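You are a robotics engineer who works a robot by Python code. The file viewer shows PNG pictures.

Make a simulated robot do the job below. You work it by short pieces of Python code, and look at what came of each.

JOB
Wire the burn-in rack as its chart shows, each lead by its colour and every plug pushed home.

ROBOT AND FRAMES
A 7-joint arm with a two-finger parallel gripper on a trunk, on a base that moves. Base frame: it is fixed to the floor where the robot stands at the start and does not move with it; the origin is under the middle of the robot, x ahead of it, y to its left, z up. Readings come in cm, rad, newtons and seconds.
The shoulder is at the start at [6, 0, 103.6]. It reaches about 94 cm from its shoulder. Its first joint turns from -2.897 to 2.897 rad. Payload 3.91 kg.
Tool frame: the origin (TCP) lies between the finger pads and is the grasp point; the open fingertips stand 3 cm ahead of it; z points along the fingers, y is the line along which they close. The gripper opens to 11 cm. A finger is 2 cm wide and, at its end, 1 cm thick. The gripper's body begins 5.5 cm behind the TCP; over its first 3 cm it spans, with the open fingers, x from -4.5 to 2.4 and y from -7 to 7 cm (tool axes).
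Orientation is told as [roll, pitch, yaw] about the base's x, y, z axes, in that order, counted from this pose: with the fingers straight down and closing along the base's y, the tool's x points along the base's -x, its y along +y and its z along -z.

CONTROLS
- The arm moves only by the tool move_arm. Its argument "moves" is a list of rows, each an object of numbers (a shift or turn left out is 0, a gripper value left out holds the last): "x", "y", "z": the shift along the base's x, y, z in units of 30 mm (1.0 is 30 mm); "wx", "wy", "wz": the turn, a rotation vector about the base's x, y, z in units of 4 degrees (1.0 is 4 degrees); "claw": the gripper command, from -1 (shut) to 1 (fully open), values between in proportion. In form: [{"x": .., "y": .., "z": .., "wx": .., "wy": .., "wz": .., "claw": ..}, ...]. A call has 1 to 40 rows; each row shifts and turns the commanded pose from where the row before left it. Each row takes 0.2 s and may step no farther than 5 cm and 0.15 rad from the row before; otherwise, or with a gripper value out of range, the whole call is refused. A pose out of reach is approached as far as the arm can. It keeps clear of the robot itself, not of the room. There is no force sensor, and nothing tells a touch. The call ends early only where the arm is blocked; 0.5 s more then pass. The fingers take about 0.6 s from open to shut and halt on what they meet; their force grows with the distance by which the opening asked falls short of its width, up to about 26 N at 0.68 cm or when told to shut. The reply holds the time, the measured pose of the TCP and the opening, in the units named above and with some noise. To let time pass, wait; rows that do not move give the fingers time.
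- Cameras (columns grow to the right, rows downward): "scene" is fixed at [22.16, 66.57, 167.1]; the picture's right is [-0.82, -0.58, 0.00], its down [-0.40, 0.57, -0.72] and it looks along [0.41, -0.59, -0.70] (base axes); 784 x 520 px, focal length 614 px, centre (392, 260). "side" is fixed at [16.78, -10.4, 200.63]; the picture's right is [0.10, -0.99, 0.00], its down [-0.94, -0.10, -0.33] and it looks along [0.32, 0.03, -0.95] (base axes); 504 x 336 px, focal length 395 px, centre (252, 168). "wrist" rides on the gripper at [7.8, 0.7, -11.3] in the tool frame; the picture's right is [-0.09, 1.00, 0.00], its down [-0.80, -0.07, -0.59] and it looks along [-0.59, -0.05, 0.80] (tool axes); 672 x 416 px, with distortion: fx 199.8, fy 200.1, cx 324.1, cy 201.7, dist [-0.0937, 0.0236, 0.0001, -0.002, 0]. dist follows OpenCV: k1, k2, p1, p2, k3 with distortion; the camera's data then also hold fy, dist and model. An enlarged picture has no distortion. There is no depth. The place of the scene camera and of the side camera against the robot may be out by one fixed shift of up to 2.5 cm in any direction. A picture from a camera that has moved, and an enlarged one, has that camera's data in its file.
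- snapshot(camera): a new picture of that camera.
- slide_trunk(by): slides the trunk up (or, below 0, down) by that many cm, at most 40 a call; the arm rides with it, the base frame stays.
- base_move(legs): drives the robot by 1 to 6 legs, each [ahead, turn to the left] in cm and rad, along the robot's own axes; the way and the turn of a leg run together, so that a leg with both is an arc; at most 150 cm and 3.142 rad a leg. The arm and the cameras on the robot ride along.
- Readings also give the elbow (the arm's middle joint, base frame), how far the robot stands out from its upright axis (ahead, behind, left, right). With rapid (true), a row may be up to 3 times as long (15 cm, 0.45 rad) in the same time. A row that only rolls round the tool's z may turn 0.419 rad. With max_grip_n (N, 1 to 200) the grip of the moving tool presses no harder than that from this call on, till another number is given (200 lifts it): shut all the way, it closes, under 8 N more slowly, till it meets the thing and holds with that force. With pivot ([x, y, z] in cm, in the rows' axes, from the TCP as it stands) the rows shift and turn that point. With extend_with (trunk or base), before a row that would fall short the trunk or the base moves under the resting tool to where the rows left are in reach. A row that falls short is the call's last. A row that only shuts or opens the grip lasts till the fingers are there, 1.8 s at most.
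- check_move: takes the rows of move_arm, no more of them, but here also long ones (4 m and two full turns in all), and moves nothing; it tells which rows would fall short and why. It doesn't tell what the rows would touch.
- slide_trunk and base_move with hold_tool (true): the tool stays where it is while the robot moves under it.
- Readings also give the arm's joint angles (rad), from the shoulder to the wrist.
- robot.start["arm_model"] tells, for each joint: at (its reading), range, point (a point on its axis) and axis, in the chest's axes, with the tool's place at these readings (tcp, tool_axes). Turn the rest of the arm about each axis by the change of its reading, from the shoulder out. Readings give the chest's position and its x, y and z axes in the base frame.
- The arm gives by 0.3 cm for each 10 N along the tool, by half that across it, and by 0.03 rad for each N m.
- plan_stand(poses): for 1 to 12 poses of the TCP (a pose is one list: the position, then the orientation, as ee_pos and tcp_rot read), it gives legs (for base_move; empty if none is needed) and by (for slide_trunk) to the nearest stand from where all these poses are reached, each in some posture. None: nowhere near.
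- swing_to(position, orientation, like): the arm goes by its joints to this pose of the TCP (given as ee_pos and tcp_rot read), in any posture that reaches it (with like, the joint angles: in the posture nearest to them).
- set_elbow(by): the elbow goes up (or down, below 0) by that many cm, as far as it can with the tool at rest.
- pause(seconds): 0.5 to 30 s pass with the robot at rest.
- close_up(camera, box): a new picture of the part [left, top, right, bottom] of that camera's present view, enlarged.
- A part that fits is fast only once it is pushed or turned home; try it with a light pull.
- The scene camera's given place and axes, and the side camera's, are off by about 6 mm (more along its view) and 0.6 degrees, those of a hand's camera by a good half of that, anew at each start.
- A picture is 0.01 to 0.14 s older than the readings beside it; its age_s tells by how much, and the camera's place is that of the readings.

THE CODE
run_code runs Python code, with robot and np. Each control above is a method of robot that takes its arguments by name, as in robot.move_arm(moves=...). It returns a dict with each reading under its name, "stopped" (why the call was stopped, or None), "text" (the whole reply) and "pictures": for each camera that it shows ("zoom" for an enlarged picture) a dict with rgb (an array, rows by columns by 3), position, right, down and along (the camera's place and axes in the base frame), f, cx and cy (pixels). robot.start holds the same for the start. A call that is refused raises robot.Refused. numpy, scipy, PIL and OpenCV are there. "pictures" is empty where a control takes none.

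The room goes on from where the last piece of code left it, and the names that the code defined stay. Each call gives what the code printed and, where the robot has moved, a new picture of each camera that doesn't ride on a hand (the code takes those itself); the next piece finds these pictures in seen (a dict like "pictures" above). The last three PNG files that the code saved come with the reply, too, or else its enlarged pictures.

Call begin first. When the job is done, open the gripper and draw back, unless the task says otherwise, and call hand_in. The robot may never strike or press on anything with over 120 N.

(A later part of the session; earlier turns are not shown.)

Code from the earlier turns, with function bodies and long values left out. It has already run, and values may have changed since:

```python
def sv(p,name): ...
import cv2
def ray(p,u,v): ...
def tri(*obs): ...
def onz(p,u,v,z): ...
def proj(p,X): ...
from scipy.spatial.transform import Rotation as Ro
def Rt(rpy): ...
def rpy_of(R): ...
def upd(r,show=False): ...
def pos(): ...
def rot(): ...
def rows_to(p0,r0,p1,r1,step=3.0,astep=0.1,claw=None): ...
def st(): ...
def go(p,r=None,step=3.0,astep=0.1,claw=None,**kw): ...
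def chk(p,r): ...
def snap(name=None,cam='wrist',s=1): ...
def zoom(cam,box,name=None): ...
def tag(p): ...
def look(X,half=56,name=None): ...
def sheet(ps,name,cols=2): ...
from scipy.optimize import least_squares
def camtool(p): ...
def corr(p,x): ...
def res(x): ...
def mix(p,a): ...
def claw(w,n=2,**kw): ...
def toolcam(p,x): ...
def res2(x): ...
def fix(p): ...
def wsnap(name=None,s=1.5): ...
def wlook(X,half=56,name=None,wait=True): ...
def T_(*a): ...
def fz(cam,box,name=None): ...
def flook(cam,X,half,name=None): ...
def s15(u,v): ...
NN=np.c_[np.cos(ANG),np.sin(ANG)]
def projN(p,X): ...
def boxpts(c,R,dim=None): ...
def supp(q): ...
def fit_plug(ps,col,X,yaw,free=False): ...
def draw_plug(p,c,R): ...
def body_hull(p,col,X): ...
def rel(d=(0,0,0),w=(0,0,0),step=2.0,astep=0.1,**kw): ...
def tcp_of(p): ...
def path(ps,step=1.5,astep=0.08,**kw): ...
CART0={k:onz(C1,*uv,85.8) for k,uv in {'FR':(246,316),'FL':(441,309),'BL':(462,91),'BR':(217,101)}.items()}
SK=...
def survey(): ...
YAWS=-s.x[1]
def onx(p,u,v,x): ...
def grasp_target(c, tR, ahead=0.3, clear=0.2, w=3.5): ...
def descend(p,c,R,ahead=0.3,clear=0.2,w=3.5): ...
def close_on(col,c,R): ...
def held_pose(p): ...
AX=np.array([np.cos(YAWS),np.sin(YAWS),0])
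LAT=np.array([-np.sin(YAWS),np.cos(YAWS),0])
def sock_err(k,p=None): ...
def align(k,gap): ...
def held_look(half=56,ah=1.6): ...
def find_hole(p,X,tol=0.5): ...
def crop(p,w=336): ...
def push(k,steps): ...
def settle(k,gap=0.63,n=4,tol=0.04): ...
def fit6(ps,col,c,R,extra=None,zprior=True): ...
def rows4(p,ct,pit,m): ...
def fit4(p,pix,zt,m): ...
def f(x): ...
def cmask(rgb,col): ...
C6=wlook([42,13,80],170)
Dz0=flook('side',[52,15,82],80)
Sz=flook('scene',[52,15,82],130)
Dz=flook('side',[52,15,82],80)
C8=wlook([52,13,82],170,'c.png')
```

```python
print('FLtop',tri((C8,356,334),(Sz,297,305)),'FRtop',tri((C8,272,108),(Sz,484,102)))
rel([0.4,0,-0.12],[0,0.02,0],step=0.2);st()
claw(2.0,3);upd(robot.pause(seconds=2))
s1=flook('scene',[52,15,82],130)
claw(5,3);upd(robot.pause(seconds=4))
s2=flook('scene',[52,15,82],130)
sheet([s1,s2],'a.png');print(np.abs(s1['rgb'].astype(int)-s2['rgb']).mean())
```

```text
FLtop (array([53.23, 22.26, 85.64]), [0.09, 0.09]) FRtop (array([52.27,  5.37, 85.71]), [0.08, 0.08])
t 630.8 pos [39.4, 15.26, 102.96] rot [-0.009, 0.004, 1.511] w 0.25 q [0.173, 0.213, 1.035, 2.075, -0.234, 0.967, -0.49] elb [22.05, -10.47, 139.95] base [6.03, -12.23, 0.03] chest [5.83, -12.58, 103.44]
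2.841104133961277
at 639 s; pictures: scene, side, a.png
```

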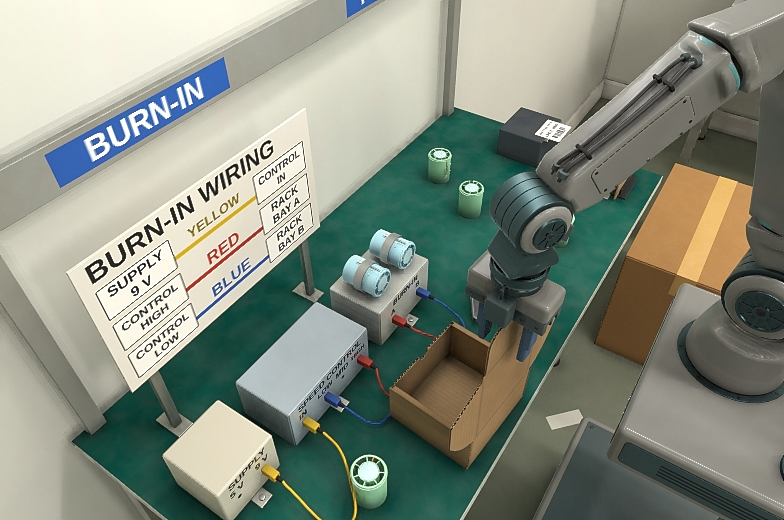

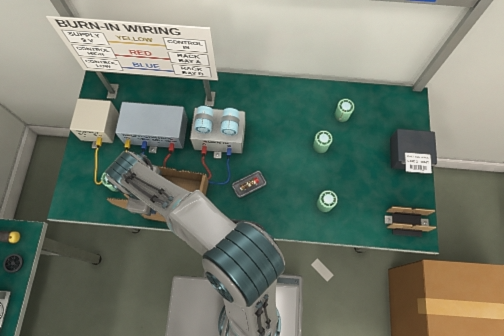

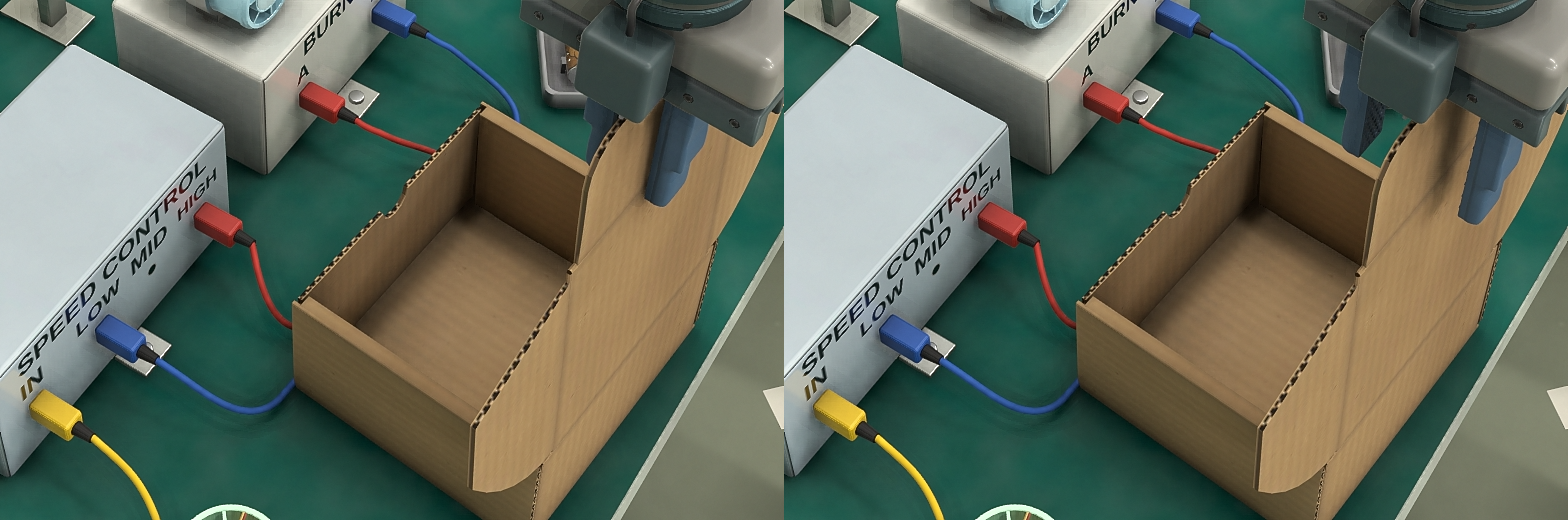

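```python
rel([-0.7,0,0],[0,0.009,0],step=0.3);st()
p=wlook(pos()+[0,0,-1],100)
claw(1.5,2);claw(0,4);st()
rel([0,0,0.08],[0,-0.02,0])
rel([1.7,0.35,0],step=0.2);st()
rel([0,0,-0.08],[0,0.02,0]);st()
claw(2.0,3);upd(robot.pause(seconds=1));claw(6,3)
o=rel([0,0,13],step=1.2);assert not o['stopped']
path([[56,14,118,0]],step=2,astep=0.12)
C9=wlook([52,14,82],150,'b.png');Sz=flook('scene',[52,15,82],130)
sheet([p,Sz['rgb'][60:476,:672]],'a.png')
```

```text
t 639.8 pos [38.6, 15.19, 102.76] rot [-0.01, 0.006, 1.511] w 4.95 q [0.176, 0.194, 1.042, 2.093, -0.218, 0.958, -0.492] elb [21.48, -10.11, 140.23] base [6.03, -12.23, 0.03] chest [5.82, -12.57, 103.44]
t 642.3 pos [38.56, 15.3, 102.68] rot [-0.002, 0.011, 1.508] w 0.24 q [0.169, 0.204, 1.04, 2.086, -0.222, 0.97, -0.487] elb [21.63, -10.42, 140.35] base [6.03, -12.23, 0.03] chest [5.82, -12.58, 103.44]
t 644.9 pos [40.29, 15.51, 102.96] rot [-0.017, 0.009, 1.506] w 0.24 q [0.148, 0.236, 1.016, 2.049, -0.265, 0.979, -0.469] elb [22.72, -10.29, 139.86] base [6.03, -12.23, 0.03] chest [5.82, -12.58, 103.44]
t 645.6 pos [40.44, 15.4, 102.88] rot [-0.003, 0.01, 1.51] w 0.24 q [0.15, 0.248, 1.016, 2.042, -0.262, 0.988, -0.48] elb [23.59, -10.47, 140.09] base [6.03, -12.23, 0.03] chest [5.8, -12.58, 103.44]
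t 654.0 pos [56.04, 13.77, 117.93] rot [0.009, 0.003, -0.004] w 5.96 q [-0.01, 0.403, 0.71, 1.326, -0.25, 1.501, 0.731] elb [29.17, -9.12, 137.25] base [6.03, -12.23, 0.03] chest [5.84, -12.57, 103.39]
at 655 s; pictures: scene, side, b.png, a.png
```

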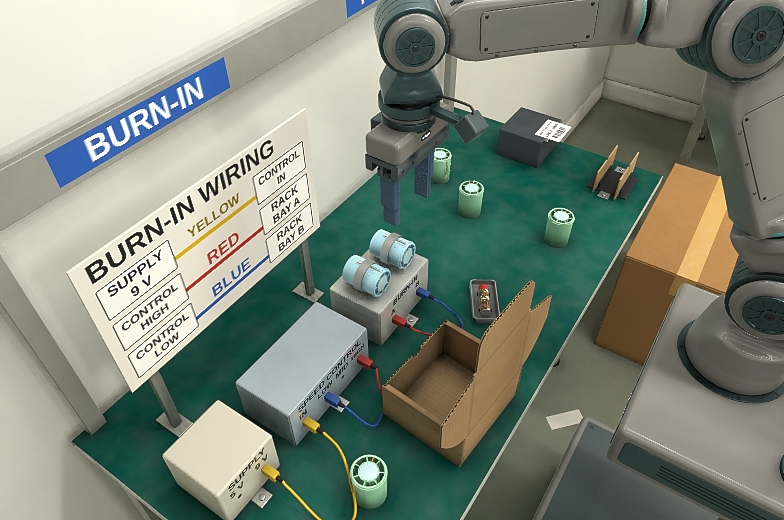

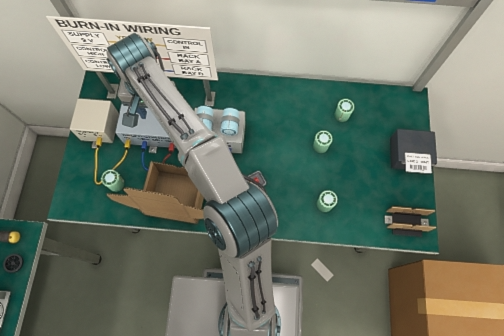

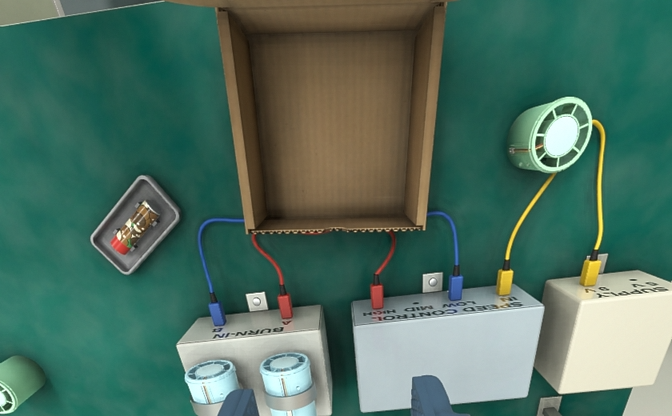

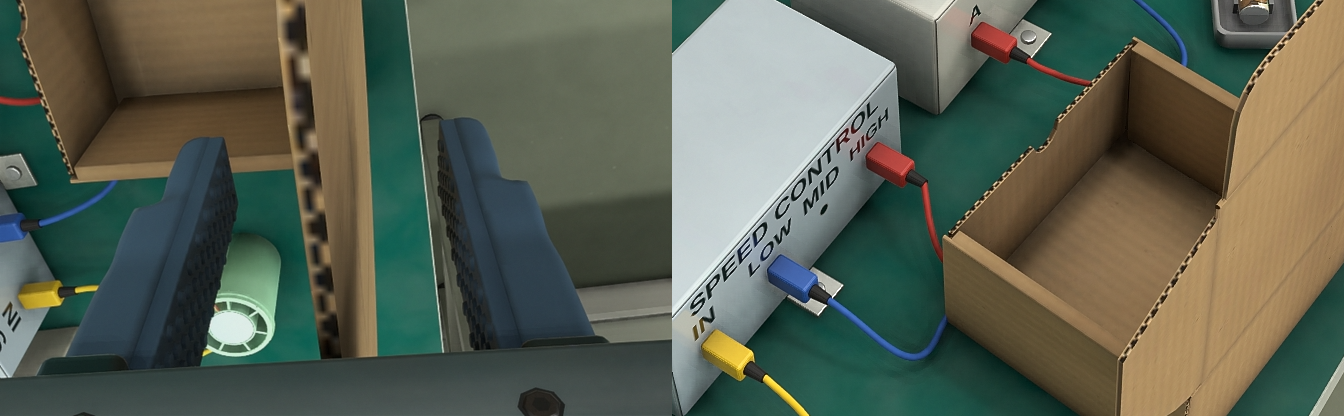

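```python
for k,uv in {'FR':(246,233),'FL':(425,230),'BL':(447,3),'BR':(216,9)}.items(): print(k,onz(C9,*uv,85.8)-CART0[k])
INS=[];COL={'9V':'yellow','IN':'yellow','LOW':'blue','HIGH':'red','A':'red','B':'blue'}
for ks,P_ in [(['B','A'],[66,3,104,0]),(['HIGH','LOW'],[66,21,103,0]),(['IN','9V'],[63,33,101,0,-0.1,0])]:
    path([P_],step=2.5)
    for k in ks:
        X=SK[k]-AX*1.28;p=wlook(X,45);INS.append(p);R=Ro.from_euler('z',YAWS).as_matrix()
        h=supp(body_hull(p,COL[k],X))+0.3
        sel=NN[:,1]<-0.9
        s=least_squares(lambda x:(supp(projN(p,boxpts(X+AX*x[0]+LAT*x[1],R)))-h)[NN[:,1]<0.05],[0,0])
        print(k,'offset from flush along axis %.2f cm'%s.x[0])
sheet([crop(p,224) for p in INS],'a.png',6)
```

```text
FR [-2.93 -0.24  0.  ]
FL [-2.53 -0.23  0.  ]
BL [-2.68  0.05  0.  ]
BR [-2.91 -0.13  0.  ]
t 656.8 pos [65.95, 3.04, 104.15] rot [0.001, 0.001, 0.001] w 5.96 q [0.164, 0.6, 0.628, 1.428, -0.358, 1.227, 0.534] elb [36.02, -13.46, 132.96] base [6.03, -12.23, 0.03] chest [5.8, -12.57, 103.4]
B offset from flush along axis 0.01 cm
A offset from flush along axis 0.01 cm
t 659.9 pos [66.08, 21.02, 102.97] rot [0.001, 0.001, 0.001] w 5.96 q [-0.227, 0.815, 0.593, 1.07, -0.428, 1.368, 0.784] elb [40.1, -2.53, 126.86] base [6.03, -12.23, 0.03] chest [5.9, -12.43, 103.23]
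HIGH offset from flush along axis 0.02 cm
LOW offset from flush along axis 0.00 cm
t 662.6 pos [62.96, 33.12, 101.03] rot [-0.01, -0.098, -0.002] w 5.96 q [-0.506, 0.932, 0.52, 0.871, -0.501, 1.37, 0.951] elb [38.88, 6.11, 122.97] base [6.03, -12.23, 0.03] chest [5.92, -12.46, 103.23]
IN offset from flush along axis 0.09 cm
9V offset from flush along axis 0.09 cm
at 664 s; pictures: scene, side, a.png
```

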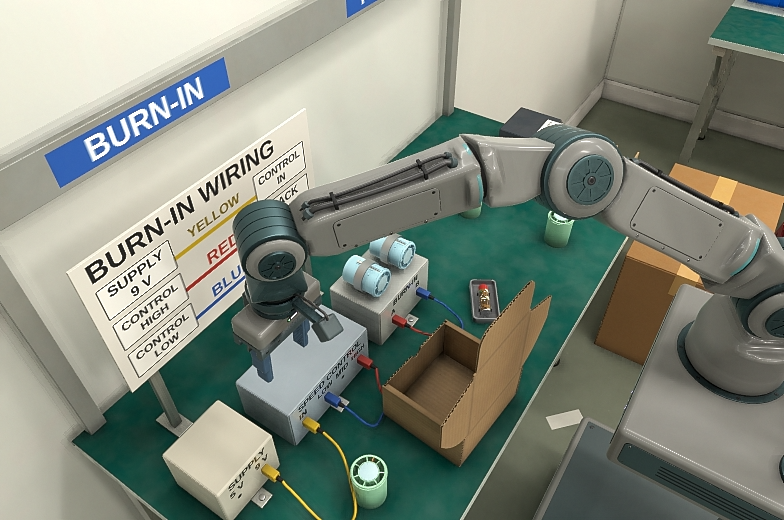

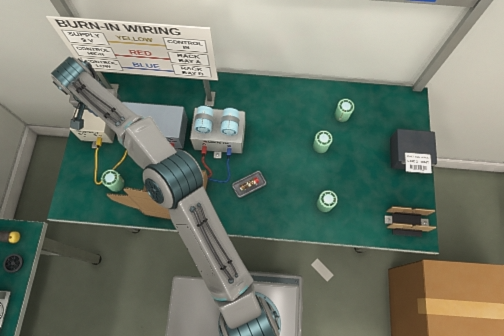

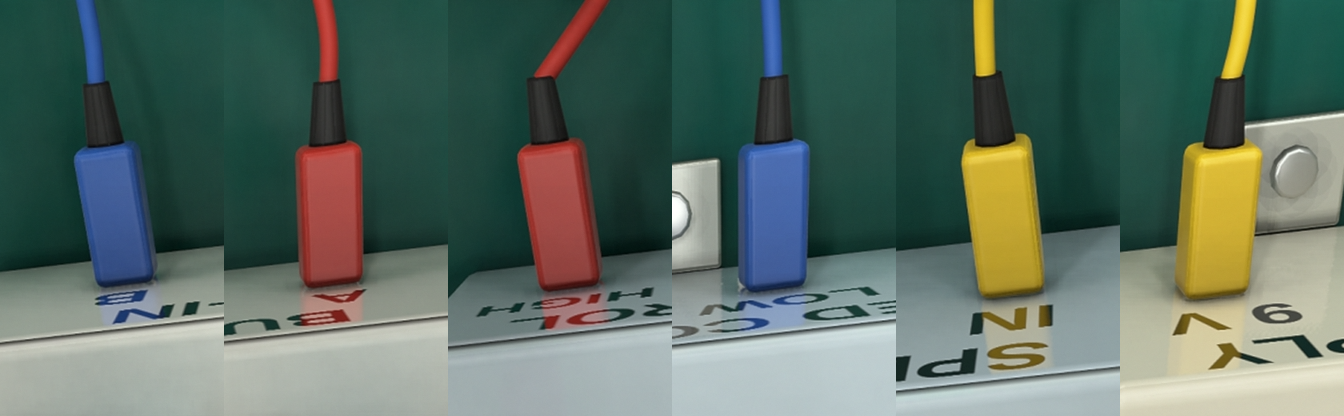

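```python
path([[58,22,119,0],[45,-12,121,0],[30,-36,118,0]],step=2.5)
claw(11,3)
s1=flook('scene',[52,20,82],170)
upd(robot.pause(seconds=20));st()
s2=flook('scene',[52,20,82],170)
d=np.abs(cv2.GaussianBlur(s1['rgb'],(5,5),0).astype(int)-cv2.GaussianBlur(s2['rgb'],(5,5),0)).max(2);print(d.mean(),(d>25).sum())
sv(s2,'a.png');flook('side',[55,18,82],110,'b.png')
```

```text
t 671.2 pos [30.05, -36.24, 117.95] rot [0.003, -0.005, -0.002] w 5.96 q [0.684, -0.239, -0.22, 1.991, -0.045, 1.382, -0.855] elb [7.13, -9.66, 141.1] base [6.03, -12.23, 0.03] chest [5.76, -12.59, 103.32]
t 692.3 pos [29.94, -36.23, 117.92] rot [0.002, -0.005, -0.002] w 11.01 q [0.684, -0.239, -0.22, 1.993, -0.045, 1.382, -0.857] elb [7.13, -9.66, 141.1] base [6.03, -12.23, 0.03] chest [5.75, -12.6, 103.32]
0.7272272370486657 0
at 692 s; pictures: scene, side, a.png, b.png
```

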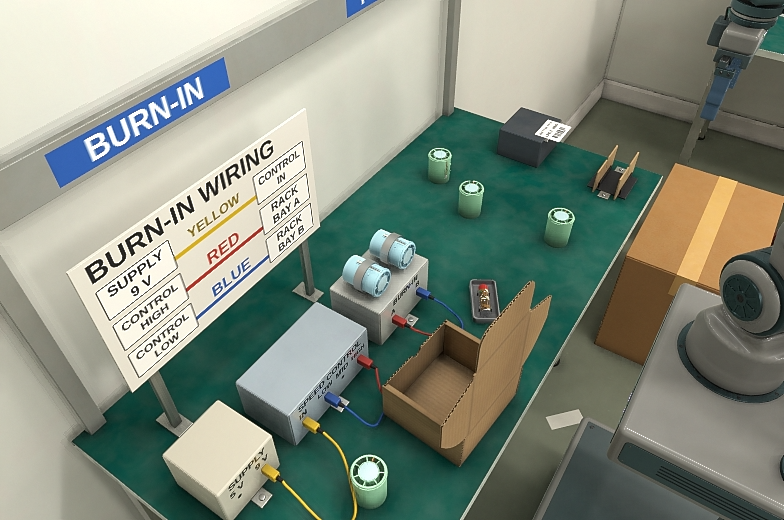

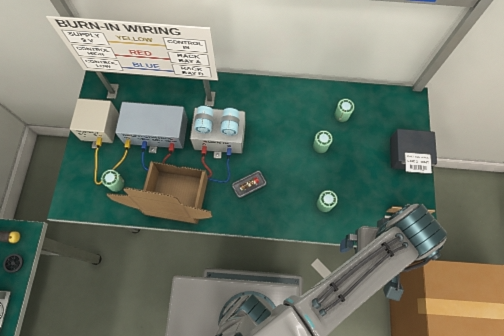

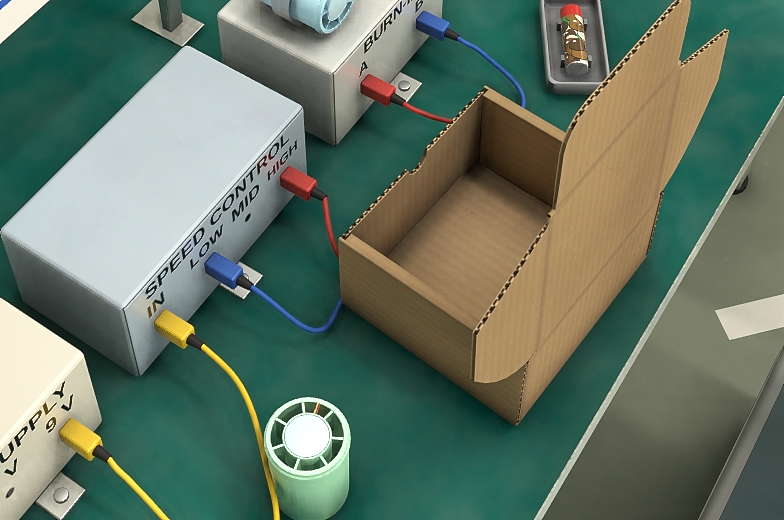

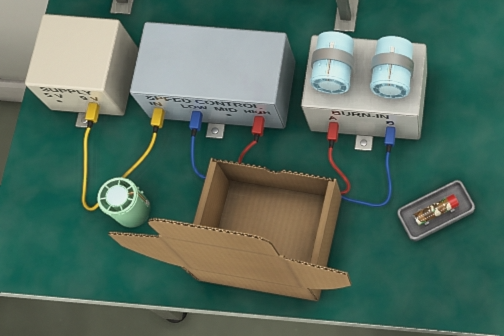

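Request:
hand_in()

```text
Handed in.
```

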